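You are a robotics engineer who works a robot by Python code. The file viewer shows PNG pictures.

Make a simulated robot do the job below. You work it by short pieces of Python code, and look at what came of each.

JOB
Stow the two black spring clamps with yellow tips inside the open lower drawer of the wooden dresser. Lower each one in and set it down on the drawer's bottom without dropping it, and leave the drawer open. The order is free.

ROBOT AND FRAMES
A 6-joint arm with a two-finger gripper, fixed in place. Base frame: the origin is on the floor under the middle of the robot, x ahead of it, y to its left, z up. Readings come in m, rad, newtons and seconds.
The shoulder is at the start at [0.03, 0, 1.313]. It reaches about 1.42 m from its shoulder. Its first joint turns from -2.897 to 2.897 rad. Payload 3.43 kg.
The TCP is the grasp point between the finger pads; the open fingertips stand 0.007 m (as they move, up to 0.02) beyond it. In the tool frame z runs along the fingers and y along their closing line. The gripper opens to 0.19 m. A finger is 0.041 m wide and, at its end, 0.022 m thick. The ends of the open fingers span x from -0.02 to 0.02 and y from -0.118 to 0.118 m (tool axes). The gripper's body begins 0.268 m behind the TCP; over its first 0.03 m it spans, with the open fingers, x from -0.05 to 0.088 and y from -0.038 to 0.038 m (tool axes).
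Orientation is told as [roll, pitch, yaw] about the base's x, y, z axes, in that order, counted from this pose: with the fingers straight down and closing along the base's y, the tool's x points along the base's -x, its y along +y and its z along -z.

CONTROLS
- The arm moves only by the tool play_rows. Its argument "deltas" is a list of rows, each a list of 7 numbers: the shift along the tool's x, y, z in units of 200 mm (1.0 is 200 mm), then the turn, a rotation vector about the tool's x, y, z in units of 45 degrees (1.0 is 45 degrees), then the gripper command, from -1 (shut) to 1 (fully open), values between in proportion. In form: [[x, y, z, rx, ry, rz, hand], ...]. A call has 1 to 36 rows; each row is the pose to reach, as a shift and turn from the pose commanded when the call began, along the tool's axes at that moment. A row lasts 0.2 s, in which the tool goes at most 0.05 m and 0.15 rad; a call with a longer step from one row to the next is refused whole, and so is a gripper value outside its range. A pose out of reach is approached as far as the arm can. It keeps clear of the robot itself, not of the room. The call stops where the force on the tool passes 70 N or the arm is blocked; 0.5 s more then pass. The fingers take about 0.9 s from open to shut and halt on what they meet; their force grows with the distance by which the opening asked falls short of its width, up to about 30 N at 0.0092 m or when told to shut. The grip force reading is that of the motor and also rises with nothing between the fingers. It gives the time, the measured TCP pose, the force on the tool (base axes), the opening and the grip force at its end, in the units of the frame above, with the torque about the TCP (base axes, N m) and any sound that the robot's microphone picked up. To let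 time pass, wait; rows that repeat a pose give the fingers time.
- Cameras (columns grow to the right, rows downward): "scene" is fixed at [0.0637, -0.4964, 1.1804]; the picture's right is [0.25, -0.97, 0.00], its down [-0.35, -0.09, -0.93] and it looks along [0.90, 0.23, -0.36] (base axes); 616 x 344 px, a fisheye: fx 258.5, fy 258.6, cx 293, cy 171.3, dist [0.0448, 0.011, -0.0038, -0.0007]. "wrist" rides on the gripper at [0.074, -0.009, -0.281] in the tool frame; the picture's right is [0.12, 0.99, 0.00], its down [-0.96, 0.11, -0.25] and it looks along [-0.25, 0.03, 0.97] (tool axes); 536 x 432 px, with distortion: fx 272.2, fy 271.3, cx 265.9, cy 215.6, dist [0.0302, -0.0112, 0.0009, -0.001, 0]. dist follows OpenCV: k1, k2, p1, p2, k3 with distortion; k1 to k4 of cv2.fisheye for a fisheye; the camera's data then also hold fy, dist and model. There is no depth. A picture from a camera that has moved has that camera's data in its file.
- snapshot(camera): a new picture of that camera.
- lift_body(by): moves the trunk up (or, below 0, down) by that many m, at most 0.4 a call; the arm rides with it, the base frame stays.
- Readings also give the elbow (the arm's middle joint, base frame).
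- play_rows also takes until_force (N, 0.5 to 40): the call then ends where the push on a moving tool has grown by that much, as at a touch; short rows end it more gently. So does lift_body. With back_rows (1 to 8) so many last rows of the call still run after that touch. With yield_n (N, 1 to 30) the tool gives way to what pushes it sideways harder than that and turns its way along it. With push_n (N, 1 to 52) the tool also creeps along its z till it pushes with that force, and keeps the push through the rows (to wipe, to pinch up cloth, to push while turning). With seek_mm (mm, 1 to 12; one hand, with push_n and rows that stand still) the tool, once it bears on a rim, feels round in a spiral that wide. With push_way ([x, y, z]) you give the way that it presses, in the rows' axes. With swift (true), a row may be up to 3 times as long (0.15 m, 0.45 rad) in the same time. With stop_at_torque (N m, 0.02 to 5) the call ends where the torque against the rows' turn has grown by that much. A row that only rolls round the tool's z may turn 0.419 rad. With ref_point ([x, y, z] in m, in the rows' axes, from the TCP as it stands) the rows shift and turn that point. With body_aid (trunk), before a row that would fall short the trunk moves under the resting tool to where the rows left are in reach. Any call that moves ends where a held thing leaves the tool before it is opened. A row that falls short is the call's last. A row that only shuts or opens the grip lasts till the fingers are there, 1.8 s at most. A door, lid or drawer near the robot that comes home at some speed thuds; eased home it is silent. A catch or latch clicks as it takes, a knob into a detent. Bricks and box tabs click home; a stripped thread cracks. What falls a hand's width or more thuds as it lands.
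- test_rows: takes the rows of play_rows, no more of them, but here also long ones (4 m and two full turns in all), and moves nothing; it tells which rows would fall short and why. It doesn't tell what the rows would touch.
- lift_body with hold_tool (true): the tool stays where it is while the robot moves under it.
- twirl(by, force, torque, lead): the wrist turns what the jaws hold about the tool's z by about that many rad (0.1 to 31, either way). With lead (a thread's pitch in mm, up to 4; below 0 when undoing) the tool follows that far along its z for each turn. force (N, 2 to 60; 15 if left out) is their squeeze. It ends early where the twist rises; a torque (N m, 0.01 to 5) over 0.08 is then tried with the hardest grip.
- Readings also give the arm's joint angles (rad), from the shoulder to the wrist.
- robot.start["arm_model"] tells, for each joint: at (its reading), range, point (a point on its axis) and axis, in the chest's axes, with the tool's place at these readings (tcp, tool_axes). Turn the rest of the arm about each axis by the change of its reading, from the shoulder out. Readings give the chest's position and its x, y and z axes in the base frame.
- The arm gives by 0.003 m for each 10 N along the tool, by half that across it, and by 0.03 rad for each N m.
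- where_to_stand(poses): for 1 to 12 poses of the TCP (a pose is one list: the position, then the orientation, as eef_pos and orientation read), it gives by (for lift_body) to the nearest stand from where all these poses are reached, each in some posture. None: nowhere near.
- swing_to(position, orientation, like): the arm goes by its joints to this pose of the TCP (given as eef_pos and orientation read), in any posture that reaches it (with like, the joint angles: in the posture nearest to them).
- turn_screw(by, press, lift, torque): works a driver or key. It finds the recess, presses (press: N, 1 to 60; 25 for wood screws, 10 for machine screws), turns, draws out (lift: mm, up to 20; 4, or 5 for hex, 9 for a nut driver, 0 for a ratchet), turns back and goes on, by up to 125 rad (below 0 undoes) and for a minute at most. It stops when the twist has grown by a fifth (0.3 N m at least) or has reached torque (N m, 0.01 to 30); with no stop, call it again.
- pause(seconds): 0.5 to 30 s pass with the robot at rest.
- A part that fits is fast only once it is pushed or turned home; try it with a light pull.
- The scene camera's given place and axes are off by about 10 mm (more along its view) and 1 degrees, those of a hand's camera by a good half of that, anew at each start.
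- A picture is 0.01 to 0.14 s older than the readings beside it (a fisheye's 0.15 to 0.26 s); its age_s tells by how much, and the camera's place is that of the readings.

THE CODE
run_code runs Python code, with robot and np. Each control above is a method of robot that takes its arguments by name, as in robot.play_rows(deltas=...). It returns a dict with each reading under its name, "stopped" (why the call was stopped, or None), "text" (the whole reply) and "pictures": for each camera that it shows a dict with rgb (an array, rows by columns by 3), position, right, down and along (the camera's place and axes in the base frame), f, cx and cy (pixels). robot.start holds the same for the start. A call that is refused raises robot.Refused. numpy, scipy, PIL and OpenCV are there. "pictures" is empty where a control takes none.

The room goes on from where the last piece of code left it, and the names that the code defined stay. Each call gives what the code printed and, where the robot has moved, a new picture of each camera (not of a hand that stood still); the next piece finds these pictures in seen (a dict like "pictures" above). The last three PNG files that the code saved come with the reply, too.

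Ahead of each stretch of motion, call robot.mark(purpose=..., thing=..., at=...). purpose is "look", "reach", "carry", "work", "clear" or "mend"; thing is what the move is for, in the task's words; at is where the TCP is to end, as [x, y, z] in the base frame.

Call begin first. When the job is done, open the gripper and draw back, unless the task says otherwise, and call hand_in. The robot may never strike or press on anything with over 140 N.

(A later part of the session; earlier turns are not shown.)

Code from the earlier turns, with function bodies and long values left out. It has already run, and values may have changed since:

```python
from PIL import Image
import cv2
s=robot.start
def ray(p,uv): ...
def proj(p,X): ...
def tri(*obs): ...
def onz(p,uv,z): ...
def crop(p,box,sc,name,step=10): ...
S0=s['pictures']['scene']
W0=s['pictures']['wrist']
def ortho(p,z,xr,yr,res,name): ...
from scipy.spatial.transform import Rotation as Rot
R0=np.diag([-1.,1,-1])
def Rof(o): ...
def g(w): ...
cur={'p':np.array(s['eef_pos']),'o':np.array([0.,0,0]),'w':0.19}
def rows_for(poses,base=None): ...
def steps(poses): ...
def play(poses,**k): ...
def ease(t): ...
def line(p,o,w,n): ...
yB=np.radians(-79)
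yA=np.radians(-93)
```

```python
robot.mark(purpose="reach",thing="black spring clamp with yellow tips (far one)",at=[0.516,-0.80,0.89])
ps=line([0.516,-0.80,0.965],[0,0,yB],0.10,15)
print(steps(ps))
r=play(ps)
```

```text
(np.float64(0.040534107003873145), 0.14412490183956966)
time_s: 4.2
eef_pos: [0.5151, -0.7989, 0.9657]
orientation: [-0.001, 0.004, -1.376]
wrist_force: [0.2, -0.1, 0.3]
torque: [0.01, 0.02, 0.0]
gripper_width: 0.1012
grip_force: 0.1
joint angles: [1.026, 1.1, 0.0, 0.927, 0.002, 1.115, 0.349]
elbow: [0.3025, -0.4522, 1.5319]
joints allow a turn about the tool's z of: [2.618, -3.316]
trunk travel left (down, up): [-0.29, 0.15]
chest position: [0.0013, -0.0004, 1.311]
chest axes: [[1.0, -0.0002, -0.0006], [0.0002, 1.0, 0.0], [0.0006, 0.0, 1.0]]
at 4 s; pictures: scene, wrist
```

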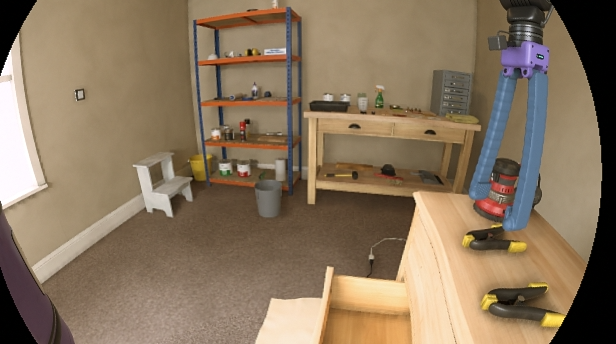

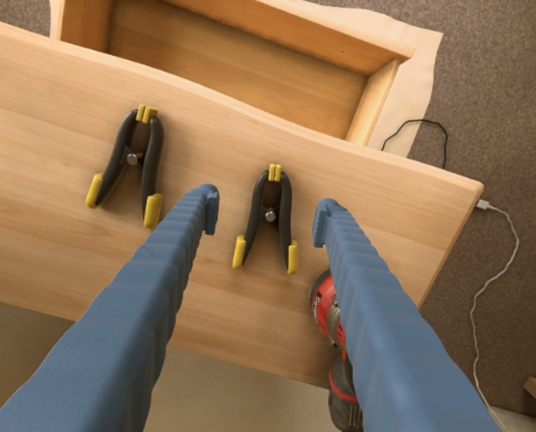

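```python
W1=seen['wrist'];S1=seen['scene'];r1=r
crop(W1,(185,145,355,290),7,'a.png')
crop(W1,(70,90,190,240),7,'b.png')
crop(W1,(330,20,510,220),6,'c.png')
```

```text
at 4 s; pictures: a.png, b.png, c.png
```

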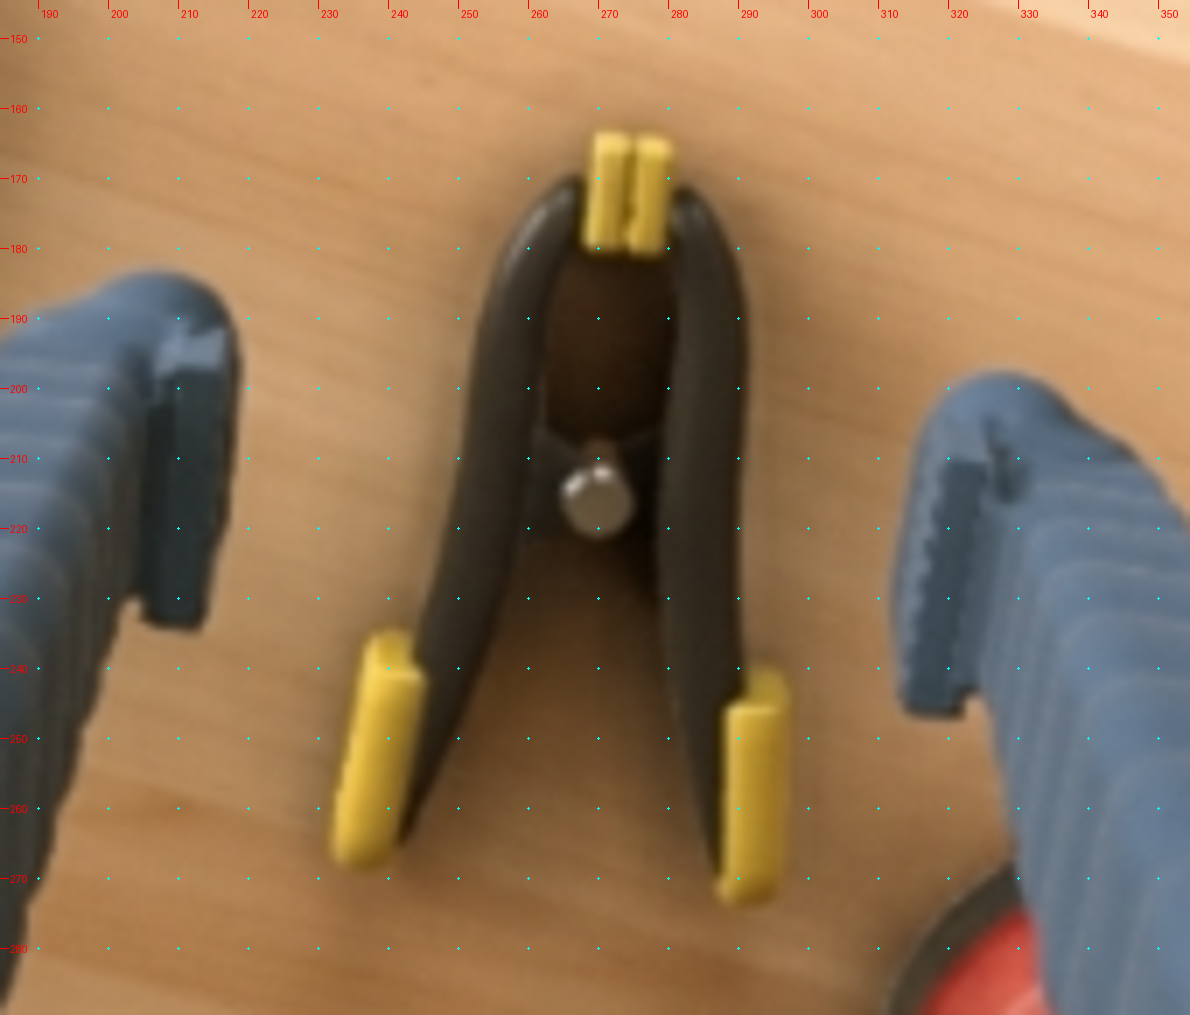

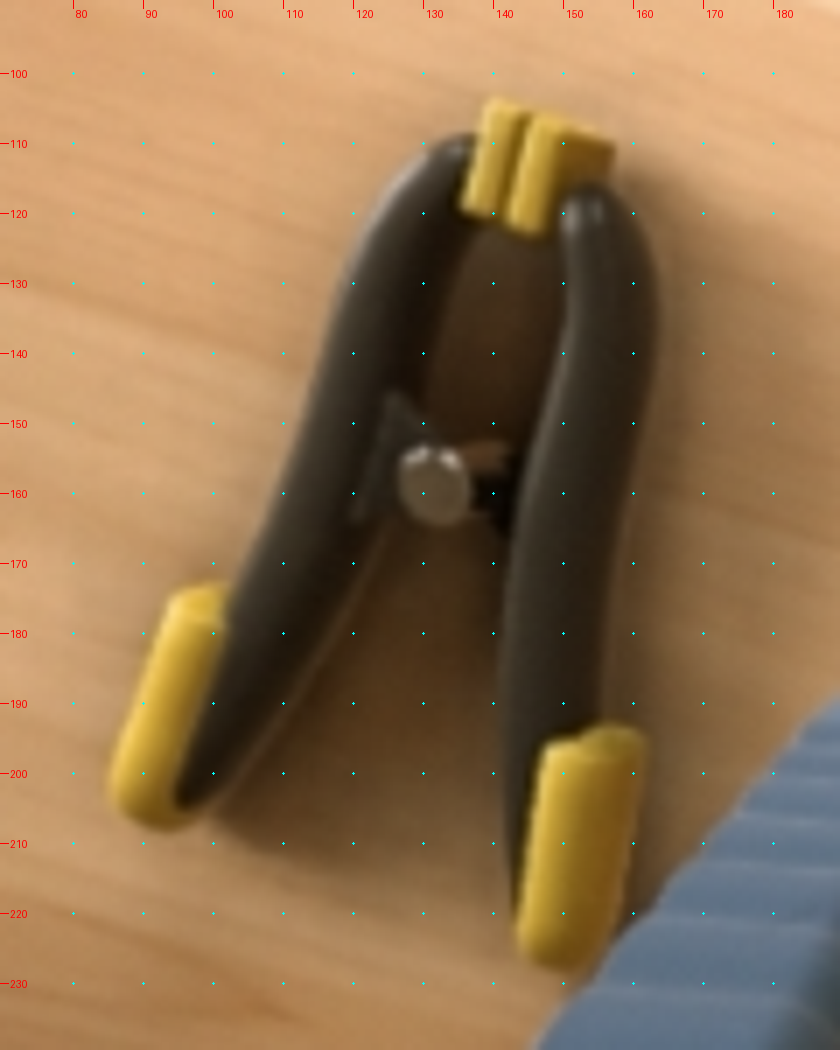

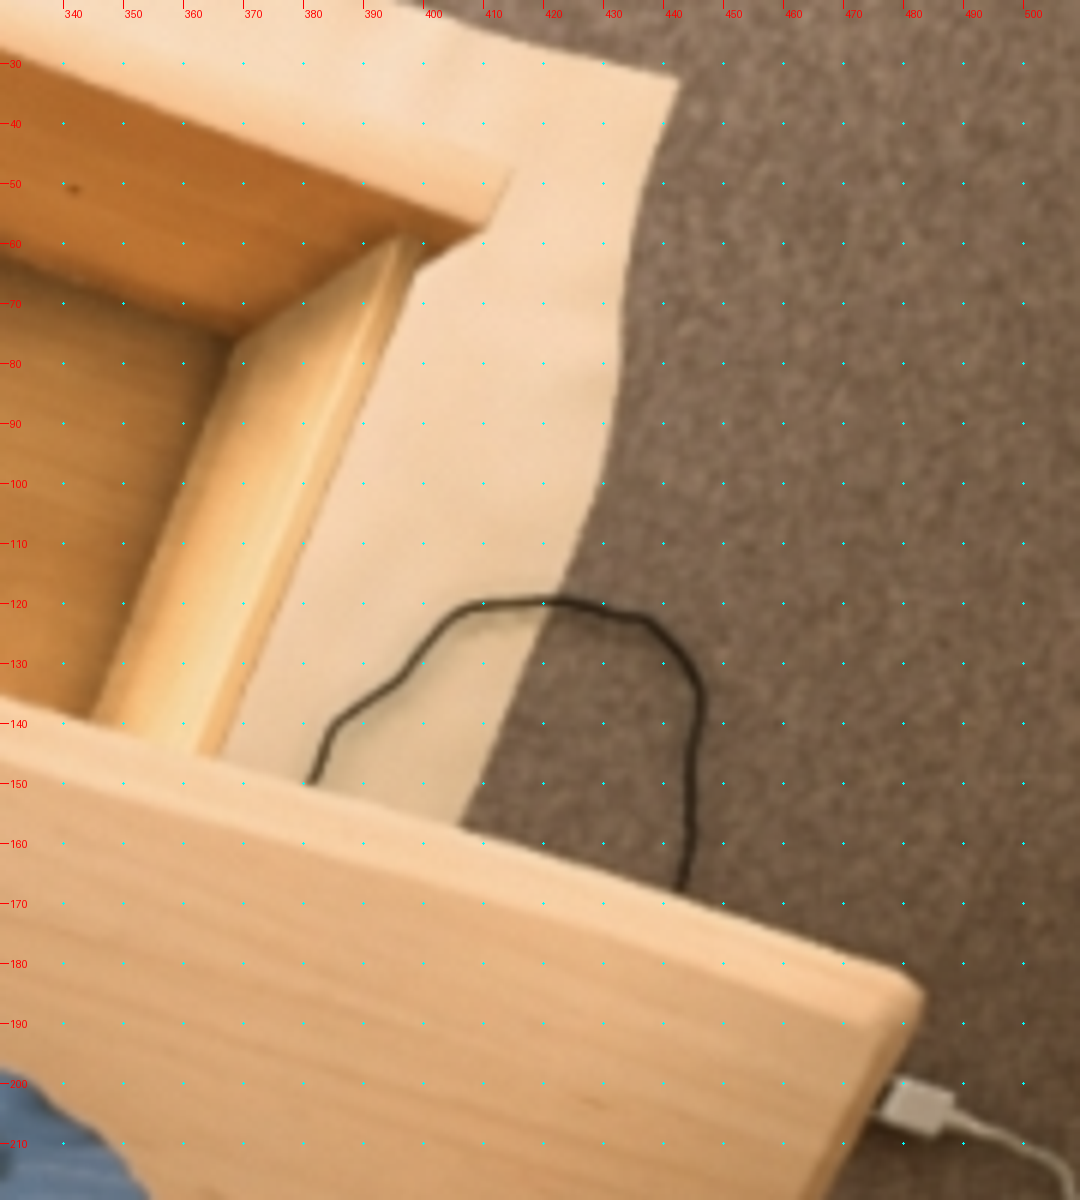

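```python
from scipy.optimize import least_squares
views={'S':(S0,None),'W0':(W0,s),'W1':(W1,r1)}
pts={
'pivA':{'S':(520.8,297.7),'W0':(81.5,43),'W1':(131.7,158.8)},
'pivB':{'S':(490,234.3),'W0':(77.7,154),'W1':(270,216.2)},
'tipA':{'S':(486,296.3),'W0':(120.7,50.5),'W1':(144.5,105.5)},
'tipB':{'S':(464.5,236.3),'W0':(112.7,150.7),'W1':(275,164.5)},
'tipAr':{'S':(496,297),'W0':(110,49),'W1':(141,121.5)},
'tipBr':{'W0':(103,151),'W1':(273.8,180.5)},
'plug':{'S':(371,256.5),'W0':(210,319.5),'W1':(482.5,204)},
'dfront':{'S':(333.3,266.5),'W0':(258.5,229),'W1':(410.5,57.5)},
'dbot':{'S':(329.5,308),'W0':(259.5,208.5),'W1':(368,76.5)},
'cloth':{'S':(271,298),'W0':(318.7,254.5),'W1':(442.5,32.5)},
}
def adj(p,e):
    q=dict(p);A=np.stack([p['right'],p['down'],p['along']],1)
    q['position']=p['position']+A@e[:3]
    B=A@Rot.from_rotvec(e[3:]).as_matrix()
    q['right'],q['down'],q['along']=B.T;return q
def T(rd,v): return np.array(rd['eef_pos'])+Rof(rd['orientation'])@np.array(v)
def BA():
    names=list(pts)
    X0=[tri(*[(views[v][0],uv) for v,uv in pts[n].items()])[0] for n in names]
    def res(x):
        es,ew=x[:6],x[6:12];a,b,c=x[12:15];X=x[15:].reshape(-1,3)
        V={k:adj(p,es if k=='S' else ew) for k,(p,_) in views.items()}
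        o=[es[:3]/0.008,es[3:]/0.012,ew[:3]/0.005,ew[3:]/0.007]
        for n,Xi in zip(names,X):
            for v,uv in pts[n].items(): o.append((proj(V[v],Xi)[0]-uv)/0.6)
            if n=='cloth': o.append([(Xi[2]-0.002)/0.003])
            if n=='plug': o.append([(Xi[2]-0.02)/0.01])
        for sx,sy,uv in [(1,-1,(216.5,197.3)),(-1,-1,(213,234.5)),(1,1,(318.5,210.5)),(-1,1,(313.5,246.5))]:
            o.append((proj(V['W1'],T(r1,[sx*a,sy*b,c]))[0]-uv)/1.0)
        o.append([(c+0.015)/0.008,(b-0.049)/0.003])
        o.append((proj(V['S'],T(s,[0,0.106,0.007]))[0]-(279.5,99))/1.5)
        o.append((proj(V['S'],T(s,[0,-0.106,0.007]))[0]-(395.5,104.5))/1.5)
        return np.concatenate(o)
    sol=least_squares(res,np.concatenate([np.zeros(12),[0.019,0.05,-0.015],np.ravel(X0)]),x_scale=0.01)
    x=sol.x;sd=np.sqrt(np.diag(np.linalg.inv(sol.jac.T@sol.jac)))
    print('cost',sol.cost,len(sol.fun)-len(x),x[:15].round(4))
    P=dict(zip(names,x[15:].reshape(-1,3)))
    for n,d in zip(names,sd[15:].reshape(-1,3)): print(n,P[n].round(4),d.round(4))
    return x[:6],x[6:12],P
es,ew,P=BA()
Sa,W0a,W1a=adj(S0,es),adj(W0,ew),adj(W1,ew)
print('tipA bottom',tri((Sa,(481.5,307)),(W0a,(127.5,54.5))),'tipB bottom',tri((Sa,(462,245.5)),(W0a,(119.5,150.5))))
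print('near bottom corner',onz(W1a,(108,53),P['dbot'][2]))
ortho(W1a,P['pivB'][2]-0.012,(0.26,0.60),(-0.93,-0.66),0.0003,'a.png')
```

```text
cost 9.167174964127991 41 [ 0.0019 -0.0018 -0.0089  0.0001 -0.0036  0.011   0.0015 -0.0008  0.0078
 -0.0059 -0.0029 -0.0066  0.0185  0.0493 -0.0204]
pivA [ 0.3373 -0.7995  0.8878] [0.001  0.0013 0.0032]
pivB [ 0.526  -0.8159  0.8877] [0.001  0.0018 0.0032]
tipA [ 0.3405 -0.7325  0.8896] [0.0008 0.0009 0.003 ]
tipB [ 0.5107 -0.749   0.8898] [0.0009 0.0014 0.003 ]
tipAr [ 0.3399 -0.7516  0.8883] [0.0008 0.001  0.003 ]
tipBr [ 0.5152 -0.7689  0.8882] [0.0009 0.0017 0.0042]
plug [ 1.4938 -0.6712  0.0228] [0.0087 0.0048 0.0086]
dfront [ 0.7289 -0.4602  0.5797] [0.0027 0.0018 0.0044]
dbot [ 0.7047 -0.4634  0.3899] [0.003  0.002  0.0061]
cloth [ 1.0155 -0.1064  0.0019] [0.0038 0.0036 0.0029]
tipA bottom (array([ 0.3395, -0.7336,  0.8655]), [0.0006, 0.0006]) tipB bottom (array([ 0.5113, -0.7497,  0.8654]), [0.0006, 0.0006])
near bottom corner [-0.     -0.6351  0.3899]
at 4 s; pictures: a.png
```

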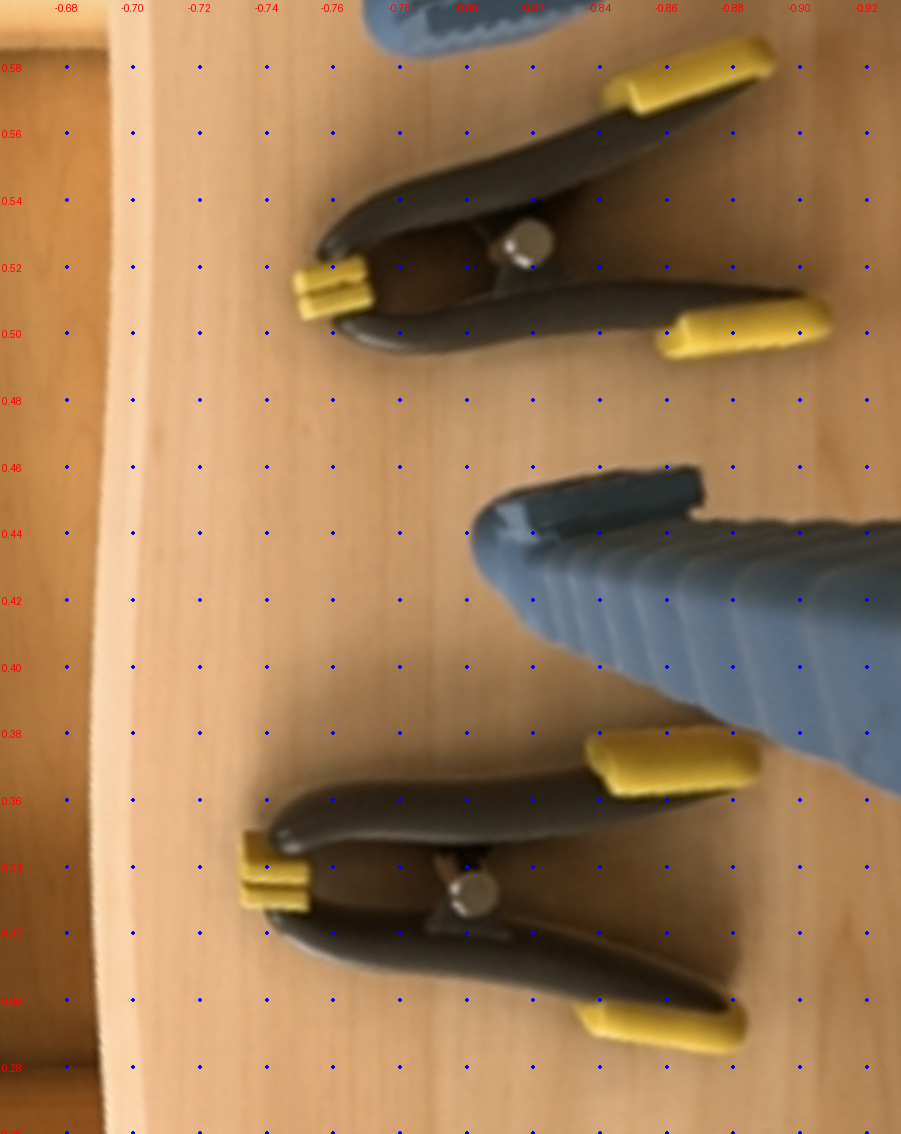

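```python
S1a=adj(S1,es)
crop(S1,(455,170,550,260),12,'a.png',step=5)
for sy in(-1,1):
    for z in (0.0,0.01,0.02): print(sy,z,proj(S1a,T(r1,[0,sy*0.061,z])).round(1))
print('top corner',tri((Sa,(418,190.7)),(W1a,(474.5,191))))
ims=[ortho(p,0.860,(0.44,0.84),(-0.98,-0.66),0.0006,'t.png') for p in (Sa,W0a,W1a)]
Image.fromarray(np.hstack([np.array(i) for i in ims])).save('b.png')
import os; os.remove('t.png')
```

```text
-1 0.0 [[514.2 219.8]]
-1 0.01 [[512.5 224.5]]
-1 0.02 [[510.7 229.1]]
1 0.0 [[480.2 191.5]]
1 0.01 [[479.  195.6]]
1 0.02 [[477.9 199.6]]
top corner (array([ 0.7842, -0.6986,  0.8628]), [0.0004, 0.0004])
at 4 s; pictures: a.png, b.png
```

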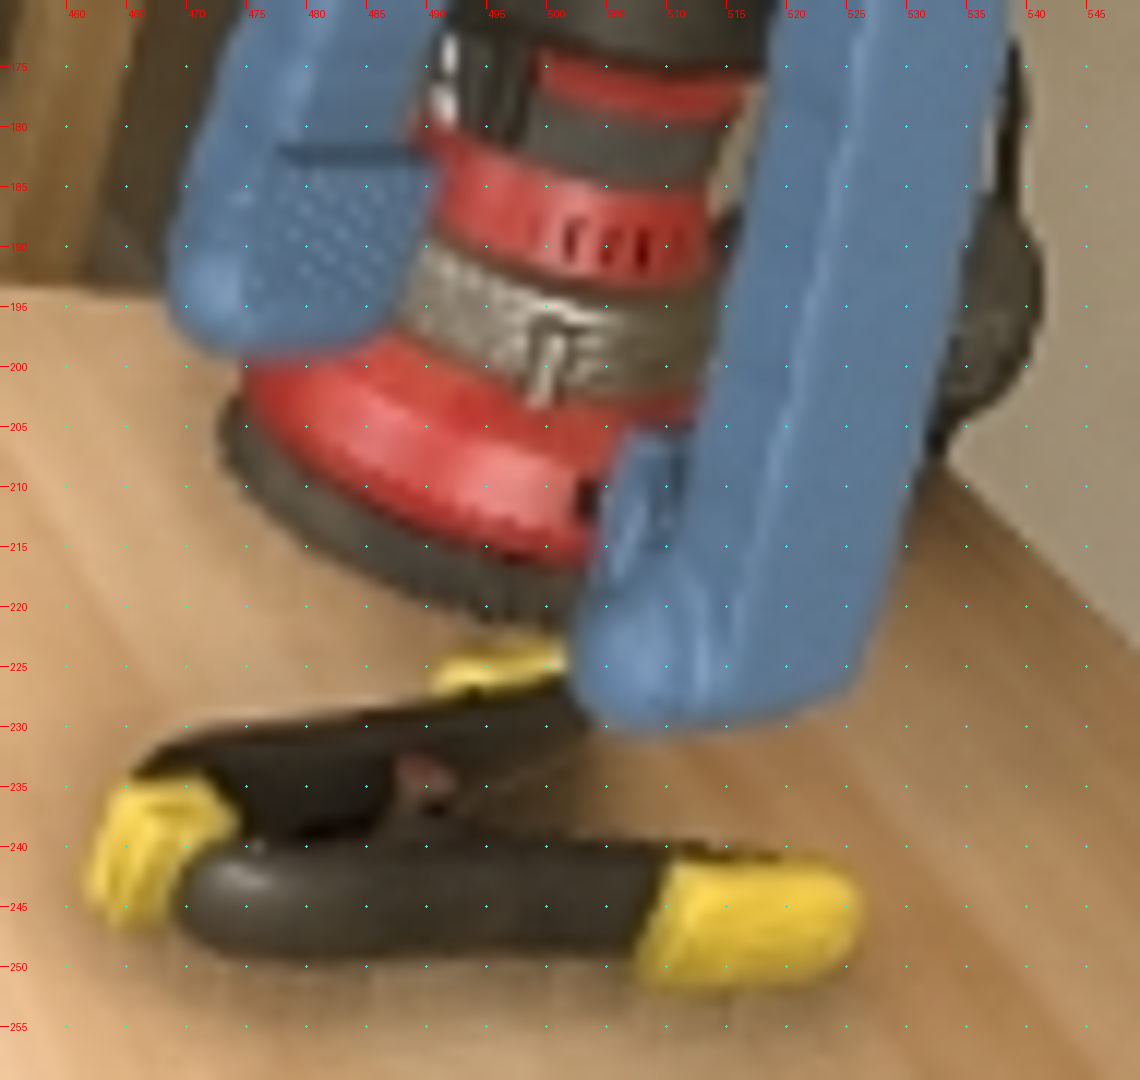

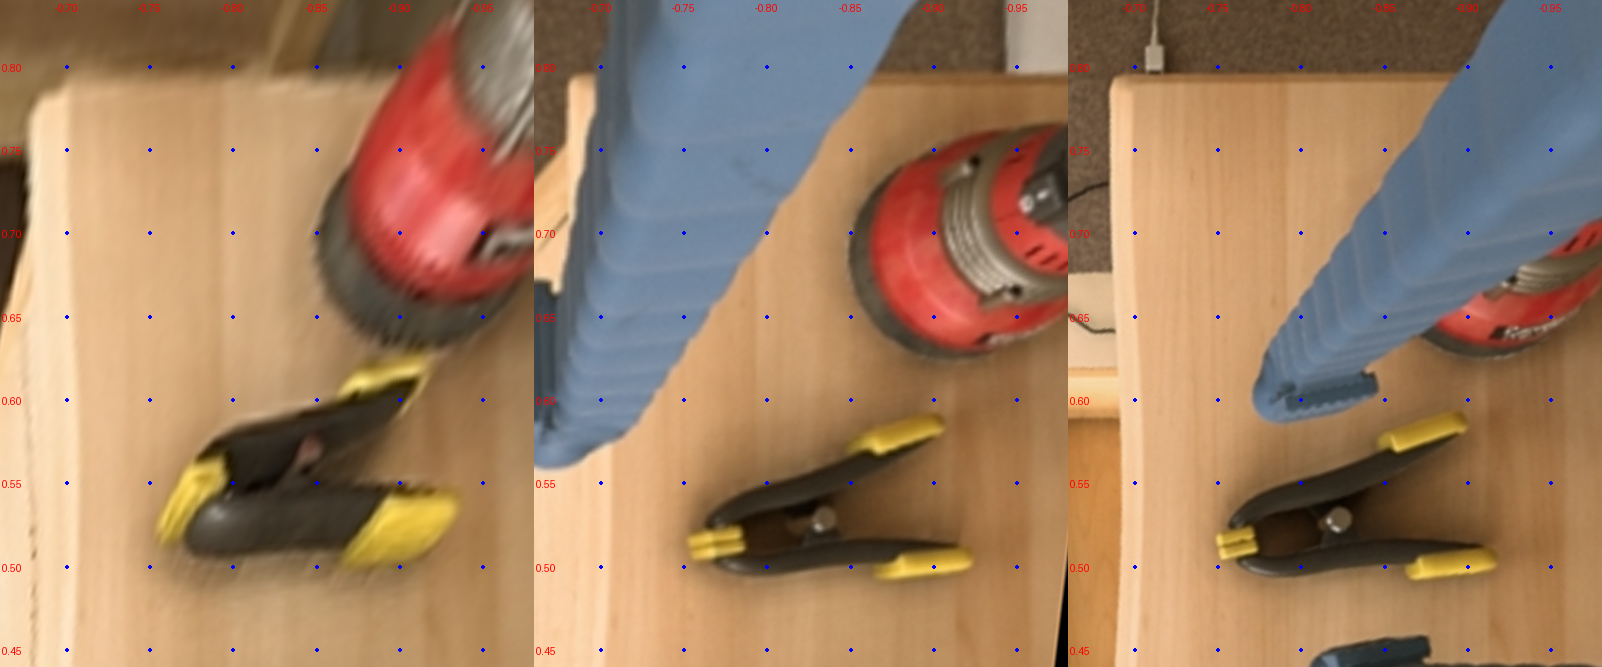

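```python
yB=np.radians(-77.2)
gB=np.array([0.5243,-0.8085,0.8845])
robot.mark(purpose="reach",thing="black spring clamp with yellow tips (far one)",at=gB.tolist())
p0=cur['p'].copy();o0=cur['o'].copy();ps=[]
for t in np.arange(1,7)/6:
    e=ease(t);h=ease(t*1.6)
    ps.append((p0+(gB-p0)*np.array([h,h,e]),o0+(np.array([0,0,yB])-o0)*h,0.10-0.02*e))
r=play(ps)
if not r['stopped'] and abs(r['wrist_force'][2])<4:
    r=play([(gB,[0,0,yB],0.0)])
```

```text
time_s: 5.8
eef_pos: [0.5235, -0.8058, 0.8872]
orientation: [0.002, 0.003, -1.345]
wrist_force: [0.1, 0.0, 0.3]
torque: [-0.05, 0.0, 0.05]
gripper_width: 0.081
grip_force: 0.1
joint angles: [1.025, 1.208, 0.0, 0.866, 0.003, 1.068, 0.321]
elbow: [0.3153, -0.4674, 1.4712]
joints allow a turn about the tool's z of: [2.618, -3.316]
trunk travel left (down, up): [-0.29, 0.15]
chest position: [0.0014, -0.0003, 1.311]
chest axes: [[1.0, -0.0002, -0.0007], [0.0002, 1.0, 0.0], [0.0007, 0.0, 1.0]]
time_s: 6.8
eef_pos: [0.5224, -0.8082, 0.8874]
orientation: [-0.002, 0.001, -1.346]
wrist_force: [-1.1, 0.5, -0.3]
mean force: [-0.36, 0.33, 0.31]
torque: [-0.06, 0.0, 0.03]
gripper_width: 0.0576
grip_force: 30.1
joint angles: [1.023, 1.21, 0.0, 0.864, 0.0, 1.07, 0.323]
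elbow: [0.3163, -0.4677, 1.4717]
joints allow a turn about the tool's z of: [2.618, -3.316]
trunk travel left (down, up): [-0.29, 0.15]
chest position: [0.0014, -0.0004, 1.311]
chest axes: [[1.0, -0.0001, -0.0007], [0.0001, 1.0, 0.0001], [0.0007, -0.0001, 1.0]]
at 7 s; pictures: scene, wrist
```

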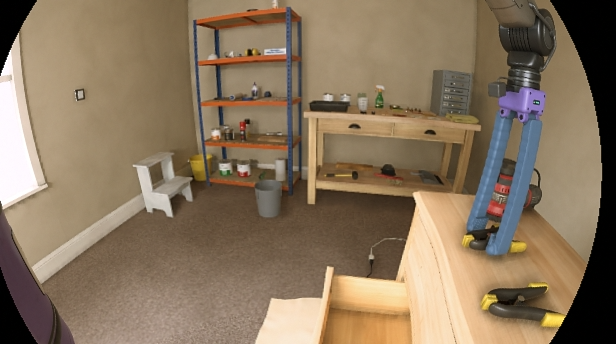

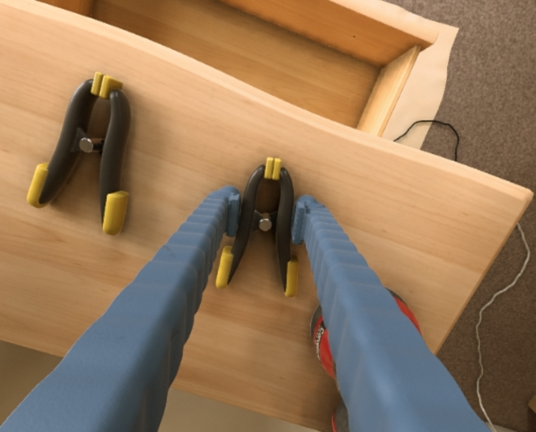

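```python
W2=seen['wrist'];S2=seen['scene'];r2=r
crop(W2,(195,145,335,305),7,'a.png')
crop(S2,(450,200,540,270),12,'b.png',step=5)
crop(S2,(465,0,575,135),8,'c.png')
```

```text
at 7 s; pictures: a.png, b.png, c.png
```

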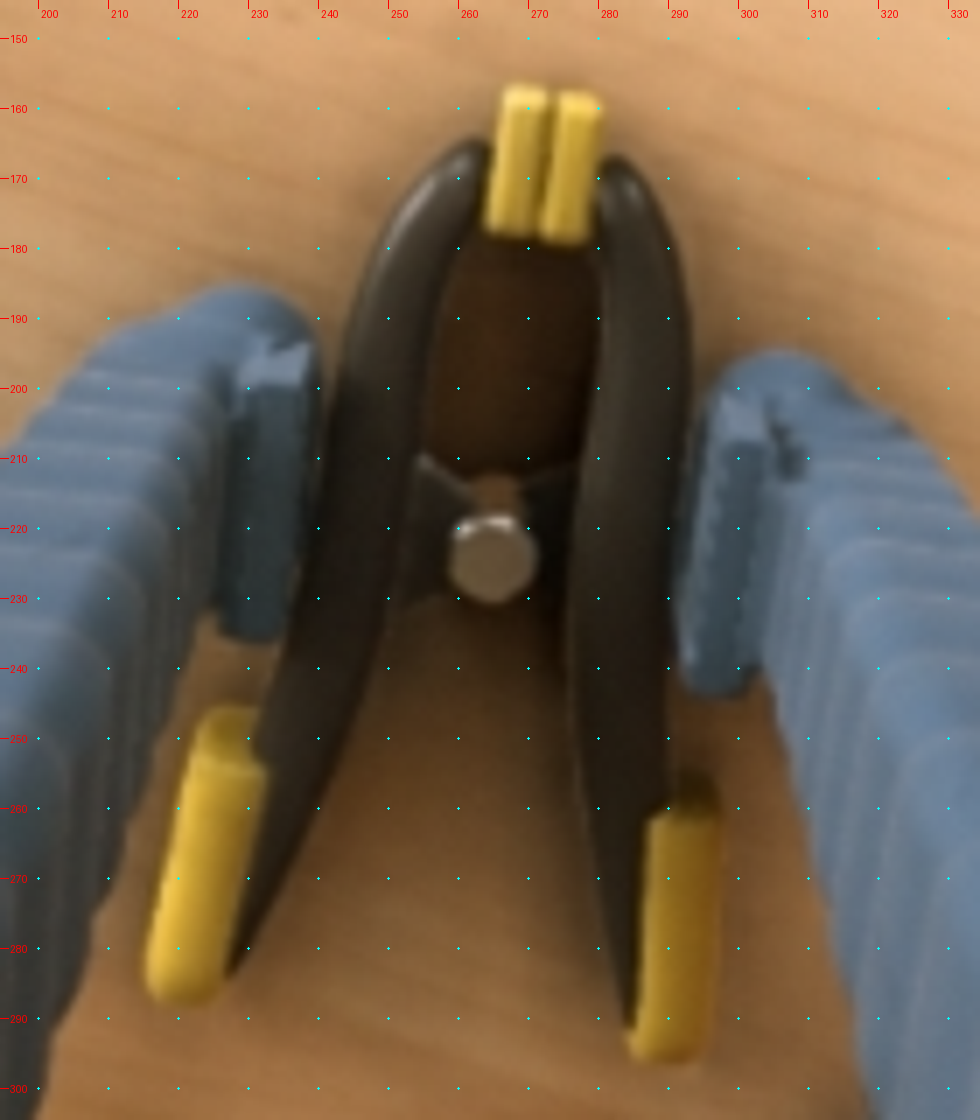

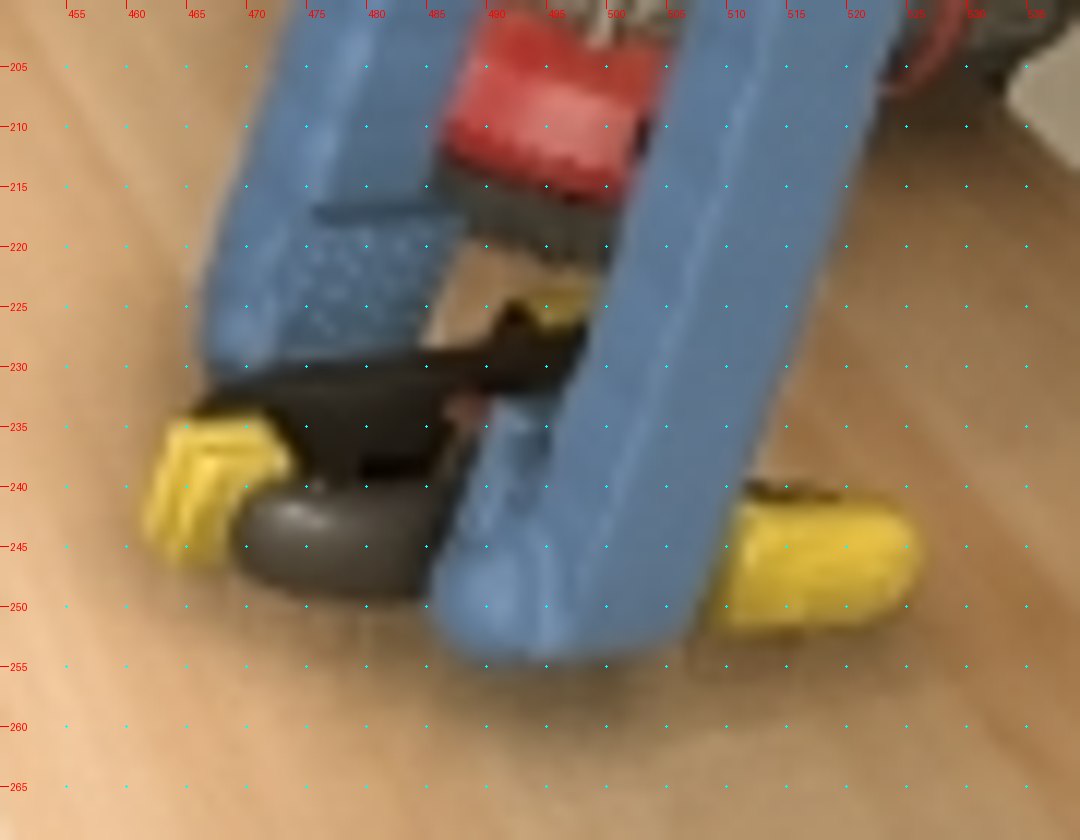

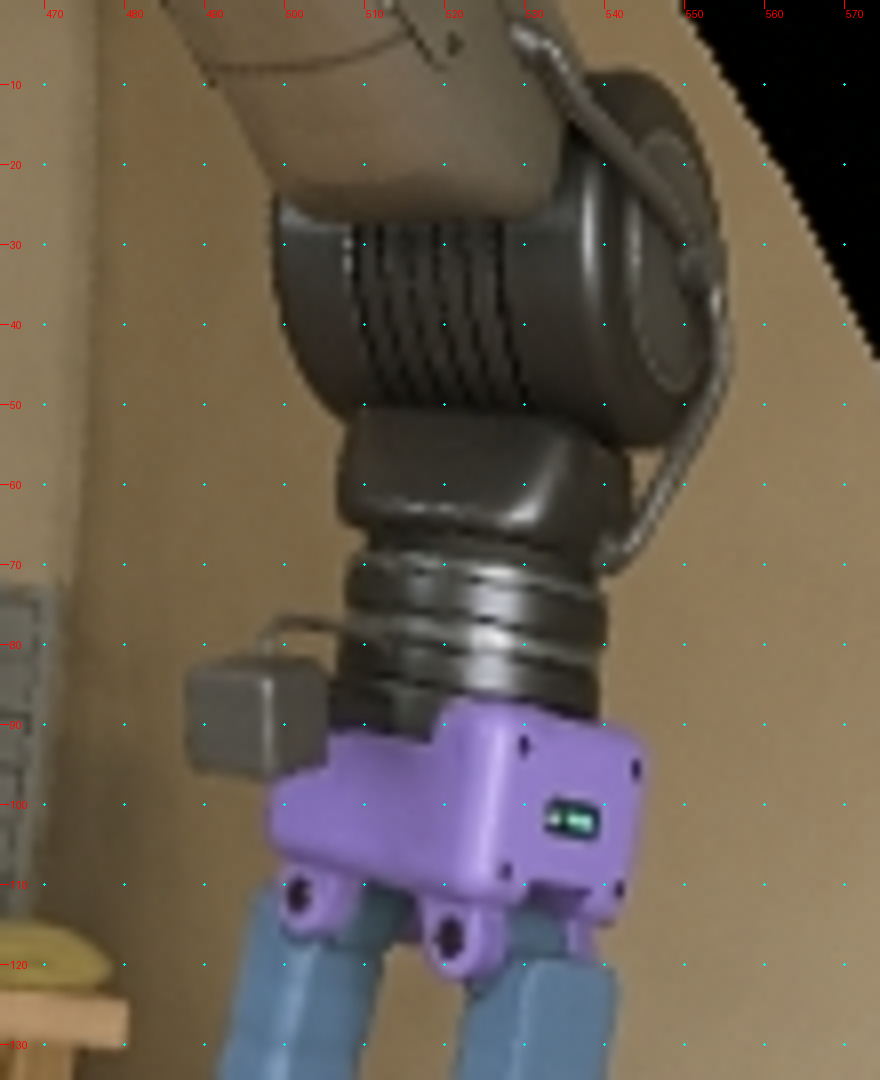

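```python
from scipy.interpolate import BSpline
def spline(ctrl,vmax=0.042,wmax=0.13,ramp=3):
    # ctrl rows: x,y,z,yaw,width ; clamped B-spline from the present pose, eased at both ends
    C=np.array([[*cur['p'],cur['o'][2],cur['w']]]+[list(c) for c in ctrl]);k=min(2,len(C)-1)
    kn=np.r_[np.zeros(k),np.linspace(0,1,len(C)-k+1),np.ones(k)]
    Q=BSpline(kn,C,k)(np.linspace(0,1,2000))
    d=((np.linalg.norm(np.diff(Q[:,:3],axis=0),axis=1)/vmax)**4+(np.abs(np.diff(Q[:,3]))/wmax)**4)**.25
    L=np.r_[0,np.cumsum(d)];n=int(np.ceil(L[-1]+ramp))
    tt=np.arange(n)+.5;v=np.minimum(1,np.minimum(tt,n-tt)/ramp);u=np.cumsum(v)/v.sum()*L[-1]
    Z=np.stack([np.interp(u,L,Q[:,i]) for i in range(5)],1)
    return [(z[:3],np.array([0,0,z[3]]),z[4]) for z in Z]
ps=spline([[0.524,-0.8085,0.965,yB,0],[0.52,-0.68,0.965,yB*0.55,0],[0.51,-0.56,0.955,yB*0.12,0],[0.51,-0.56,0.80,0,0],[0.51,-0.56,0.44,0,0]])
print(len(ps),steps(ps))
for p,o,w in ps[:16]: print(p.round(3),np.degrees(o[2]).round())
t=robot.test_rows(deltas=rows_for(ps))['text'];print(t)
if 'every row' in t:
    robot.mark(purpose="carry",thing="black spring clamp with yellow tips (far one)",at=[0.51,-0.56,0.414])
    r=play(ps)
```

```text
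26 (np.float64(0.04039585179768801), 0.12019520709385131)
[ 0.524 -0.808  0.891] -77.0
[ 0.524 -0.806  0.911] -77.0
[ 0.524 -0.795  0.942] -74.0
[ 0.523 -0.771  0.96 ] -67.0
[ 0.522 -0.746  0.965] -60.0
[ 0.521 -0.721  0.965] -53.0
[ 0.52  -0.695  0.964] -47.0
[ 0.519 -0.67   0.963] -40.0
[ 0.517 -0.645  0.962] -33.0
[ 0.515 -0.62   0.96 ] -26.0
[ 0.513 -0.596  0.954] -19.0
[ 0.511 -0.575  0.937] -12.0
[ 0.51  -0.562  0.904] -7.0
[ 0.51  -0.56   0.864] -4.0
[ 0.51  -0.56   0.824] -3.0
[ 0.51  -0.56   0.783] -2.0
every row is in reach
time_s: 12.5
eef_pos: [0.5088, -0.5609, 0.4433]
orientation: [0.002, 0.005, -0.003]
wrist_force: [-0.3, -0.3, -0.4]
torque: [-0.03, -0.01, 0.0]
gripper_width: 0.0576
grip_force: 29.6
joint angles: [0.862, 1.587, 0.0, 1.26, -0.012, 0.297, -0.846]
elbow: [0.3976, -0.4309, 1.2559]
joints allow a turn about the tool's z of: [3.84, -2.094]
trunk travel left (down, up): [-0.29, 0.15]
chest position: [0.0015, -0.0004, 1.311]
chest axes: [[1.0, 0.0, -0.0008], [0.0, 1.0, 0.0], [0.0008, 0.0, 1.0]]
at 12 s; pictures: scene, wrist
```

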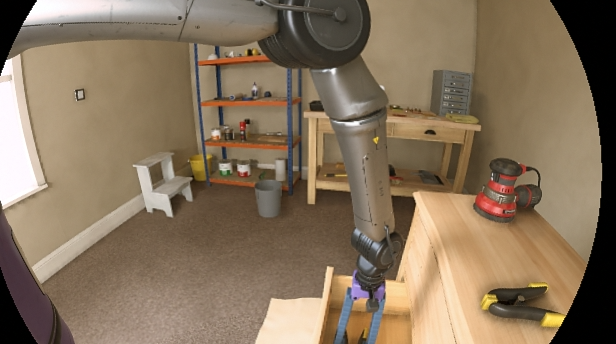

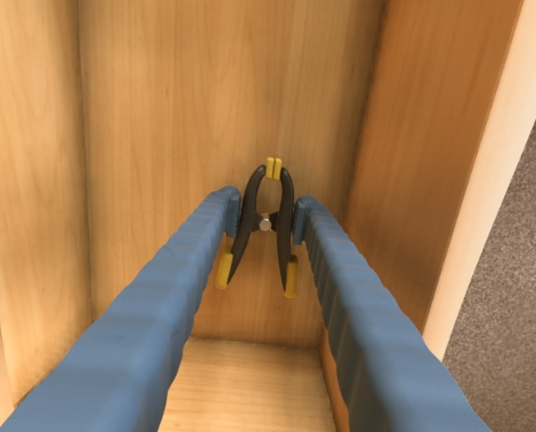

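```python
W3=seen['wrist'];r3=r
print(tri((adj(W3,ew),(320,349)),(W0a,(259.5,208.5)),(W1a,(368,76.5)),(Sa,(329.5,308))))
p0=cur['p'].copy()
zs=[0.435,0.430,0.425,0.421,0.418,0.415,0.412,0.409,0.406,0.403,0.400,0.397,0.394]
r=play([([p0[0],p0[1],z],[0,0,0],0.0) for z in zs],until_force=3.0)
print(r['stopped'])
```

```text
(array([ 0.7039, -0.4626,  0.3907]), [0.0038, 0.0017, 0.0008, 0.0021])
time_s: 14.9
eef_pos: [0.5091, -0.5606, 0.4123]
orientation: [-0.003, -0.001, -0.003]
wrist_force: [-1.1, 0.2, -0.8]
torque: [0.02, -0.02, 0.0]
gripper_width: 0.0576
grip_force: 29.8
joint angles: [0.862, 1.641, 0.0, 1.201, -0.003, 0.295, -0.857]
elbow: [0.3988, -0.4307, 1.2293]
joints allow a turn about the tool's z of: [3.84, -2.094]
trunk travel left (down, up): [-0.29, 0.15]
chest position: [0.0016, -0.0005, 1.311]
chest axes: [[1.0, 0.0001, -0.0009], [-0.0001, 1.0, 0.0002], [0.0009, -0.0002, 1.0]]
stopped in row 10: the force on the tool changed by as much as was asked; the commanded pose now lies on the row's line, as far along as the tool got
stopped in row 10: the force on the tool changed by as much as was asked; the commanded pose now lies on the row's line, as far along as the tool got
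at 15 s; pictures: scene, wrist
```

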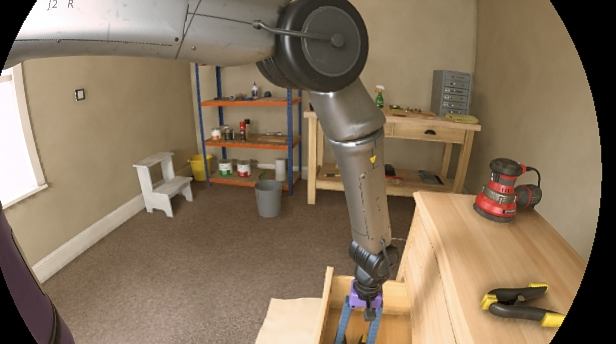

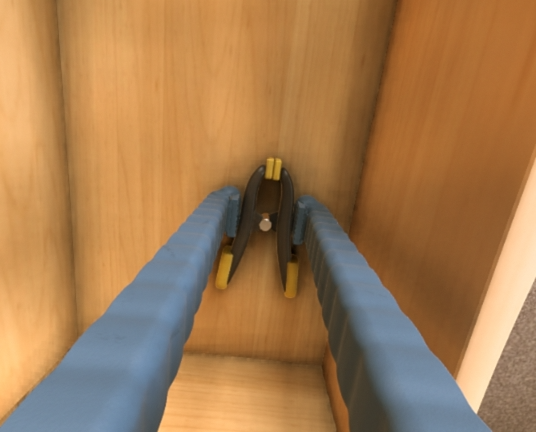

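```python
W4=seen['wrist'];r4=r
q=robot.pause(seconds=0.5);print(q['text'])
crop(W4,(180,140,360,380),5,'a.png')
crop(W3,(180,140,360,380),5,'b.png')
# floor height from texture agreement between the last two wrist views
def patch(p,z):
    X,Y=np.meshgrid(np.arange(0.30,0.46,0.001),np.arange(-0.74,-0.48,0.001),indexing='ij')
    uv=proj(p,np.stack([X.ravel(),Y.ravel(),np.full(X.size,z)],1)).reshape(*X.shape,2).astype(np.float32)
    a=cv2.remap(p['rgb'].astype(np.float32).mean(2),uv[...,0],uv[...,1],cv2.INTER_CUBIC)
    a=cv2.GaussianBlur(a,(0,0),1)-cv2.GaussianBlur(a,(0,0),5);return (a-a.mean())/a.std()
for z in np.arange(0.37,0.405,0.003):
    a=patch(adj(W4,ew),z)
    print(round(z,3),[(a[:,110:]*patch(b,z)[:,110:]).mean().round(2) for b in (adj(W3,ew),W0a,W1a)])
```

```text
time_s: 15.4
eef_pos: [0.5082, -0.5592, 0.4132]
orientation: [-0.003, -0.001, -0.003]
wrist_force: [-0.4, 0.8, -1.6]
mean force: [-0.19, -0.13, -1.09]
torque: [-0.03, -0.01, -0.01]
gripper_width: 0.0576
grip_force: 29.6
joint angles: [0.864, 1.641, 0.0, 1.206, -0.002, 0.291, -0.857]
elbow: [0.3981, -0.4261, 1.2306]
trunk travel left (down, up): [-0.29, 0.15]
chest position: [0.0016, -0.0005, 1.311]
chest axes: [[1.0, 0.0001, -0.0008], [-0.0001, 1.0, 0.0002], [0.0008, -0.0002, 1.0]]
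0.37 [np.float32(0.06), np.float32(0.16), np.float32(0.01)]
0.373 [np.float32(0.05), np.float32(0.15), np.float32(0.01)]
0.376 [np.float32(0.04), np.float32(0.15), np.float32(0.01)]
0.379 [np.float32(0.04), np.float32(0.13), np.float32(0.01)]
0.382 [np.float32(0.04), np.float32(0.12), np.float32(0.01)]
0.385 [np.float32(0.04), np.float32(0.09), np.float32(0.01)]
0.388 [np.float32(0.03), np.float32(0.08), np.float32(0.02)]
0.391 [np.float32(0.03), np.float32(0.06), np.float32(0.02)]
0.394 [np.float32(0.02), np.float32(0.05), np.float32(0.03)]
0.397 [np.float32(0.01), np.float32(0.03), np.float32(0.03)]
0.4 [np.float32(-0.0), np.float32(0.02), np.float32(0.04)]
0.403 [np.float32(-0.01), np.float32(0.01), np.float32(0.04)]
at 15 s; pictures: scene, wrist, a.png, b.png
```

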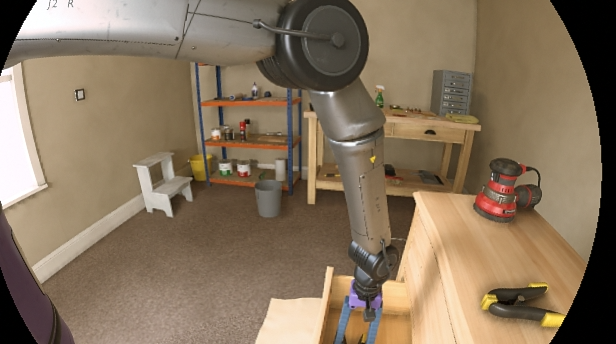

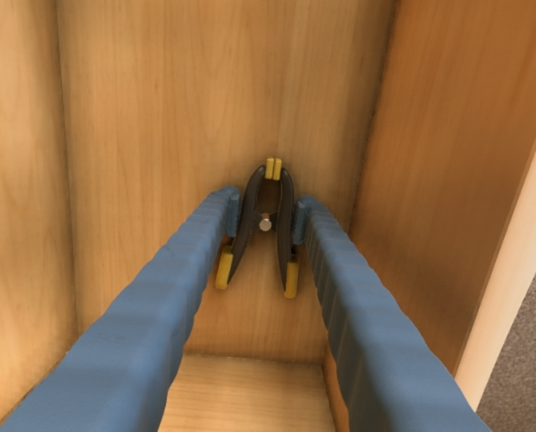

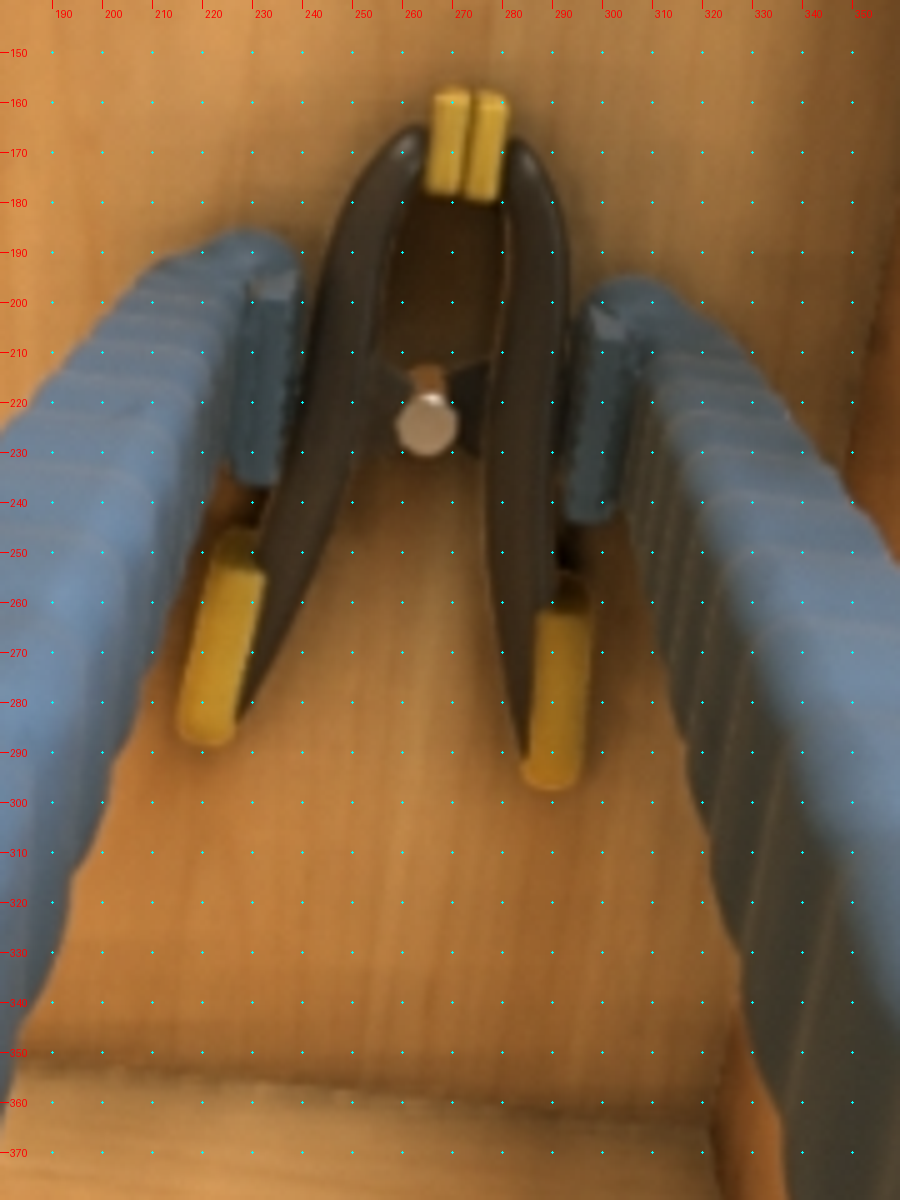

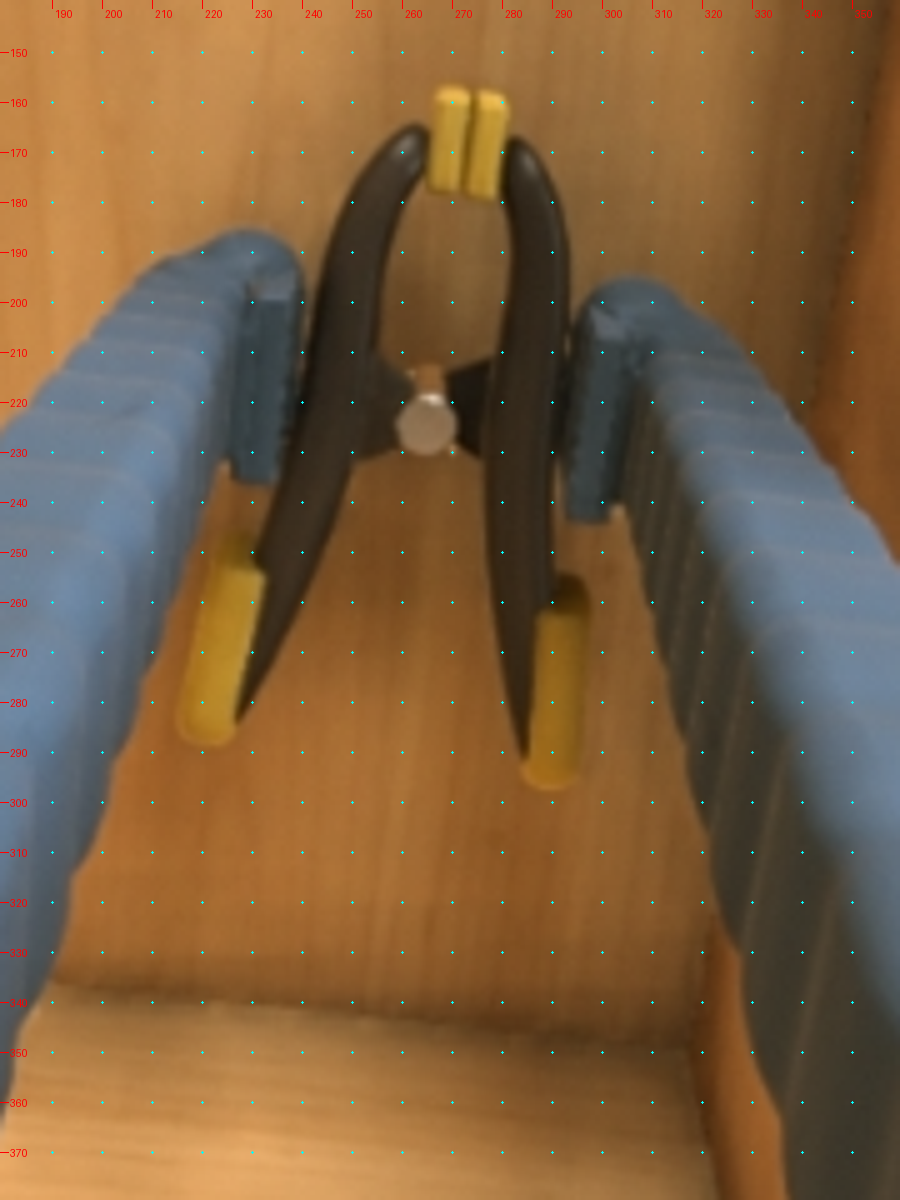

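```python
cur.update(p=np.array([0.51,-0.56,0.4125]),o=np.zeros(3))
r=play([([0.51,-0.56,0.4092],[0,0,0],0.0)]*3)
```

```text
time_s: 16.0
eef_pos: [0.5086, -0.5595, 0.4128]
orientation: [-0.003, -0.002, -0.003]
wrist_force: [-1.2, 0.8, 7.2]
mean force: [-1.58, 1.88, 7.82]
torque: [0.07, 0.01, 0.0]
gripper_width: 0.0576
grip_force: 29.6
joint angles: [0.864, 1.642, 0.0, 1.201, 0.002, 0.293, -0.862]
elbow: [0.398, -0.4302, 1.2244]
joints allow a turn about the tool's z of: [3.84, -2.094]
trunk travel left (down, up): [-0.29, 0.15]
chest position: [0.0012, -0.0001, 1.311]
chest axes: [[1.0, 0.0001, -0.0005], [-0.0001, 1.0, -0.0002], [0.0005, 0.0002, 1.0]]
at 16 s; pictures: scene, wrist
```

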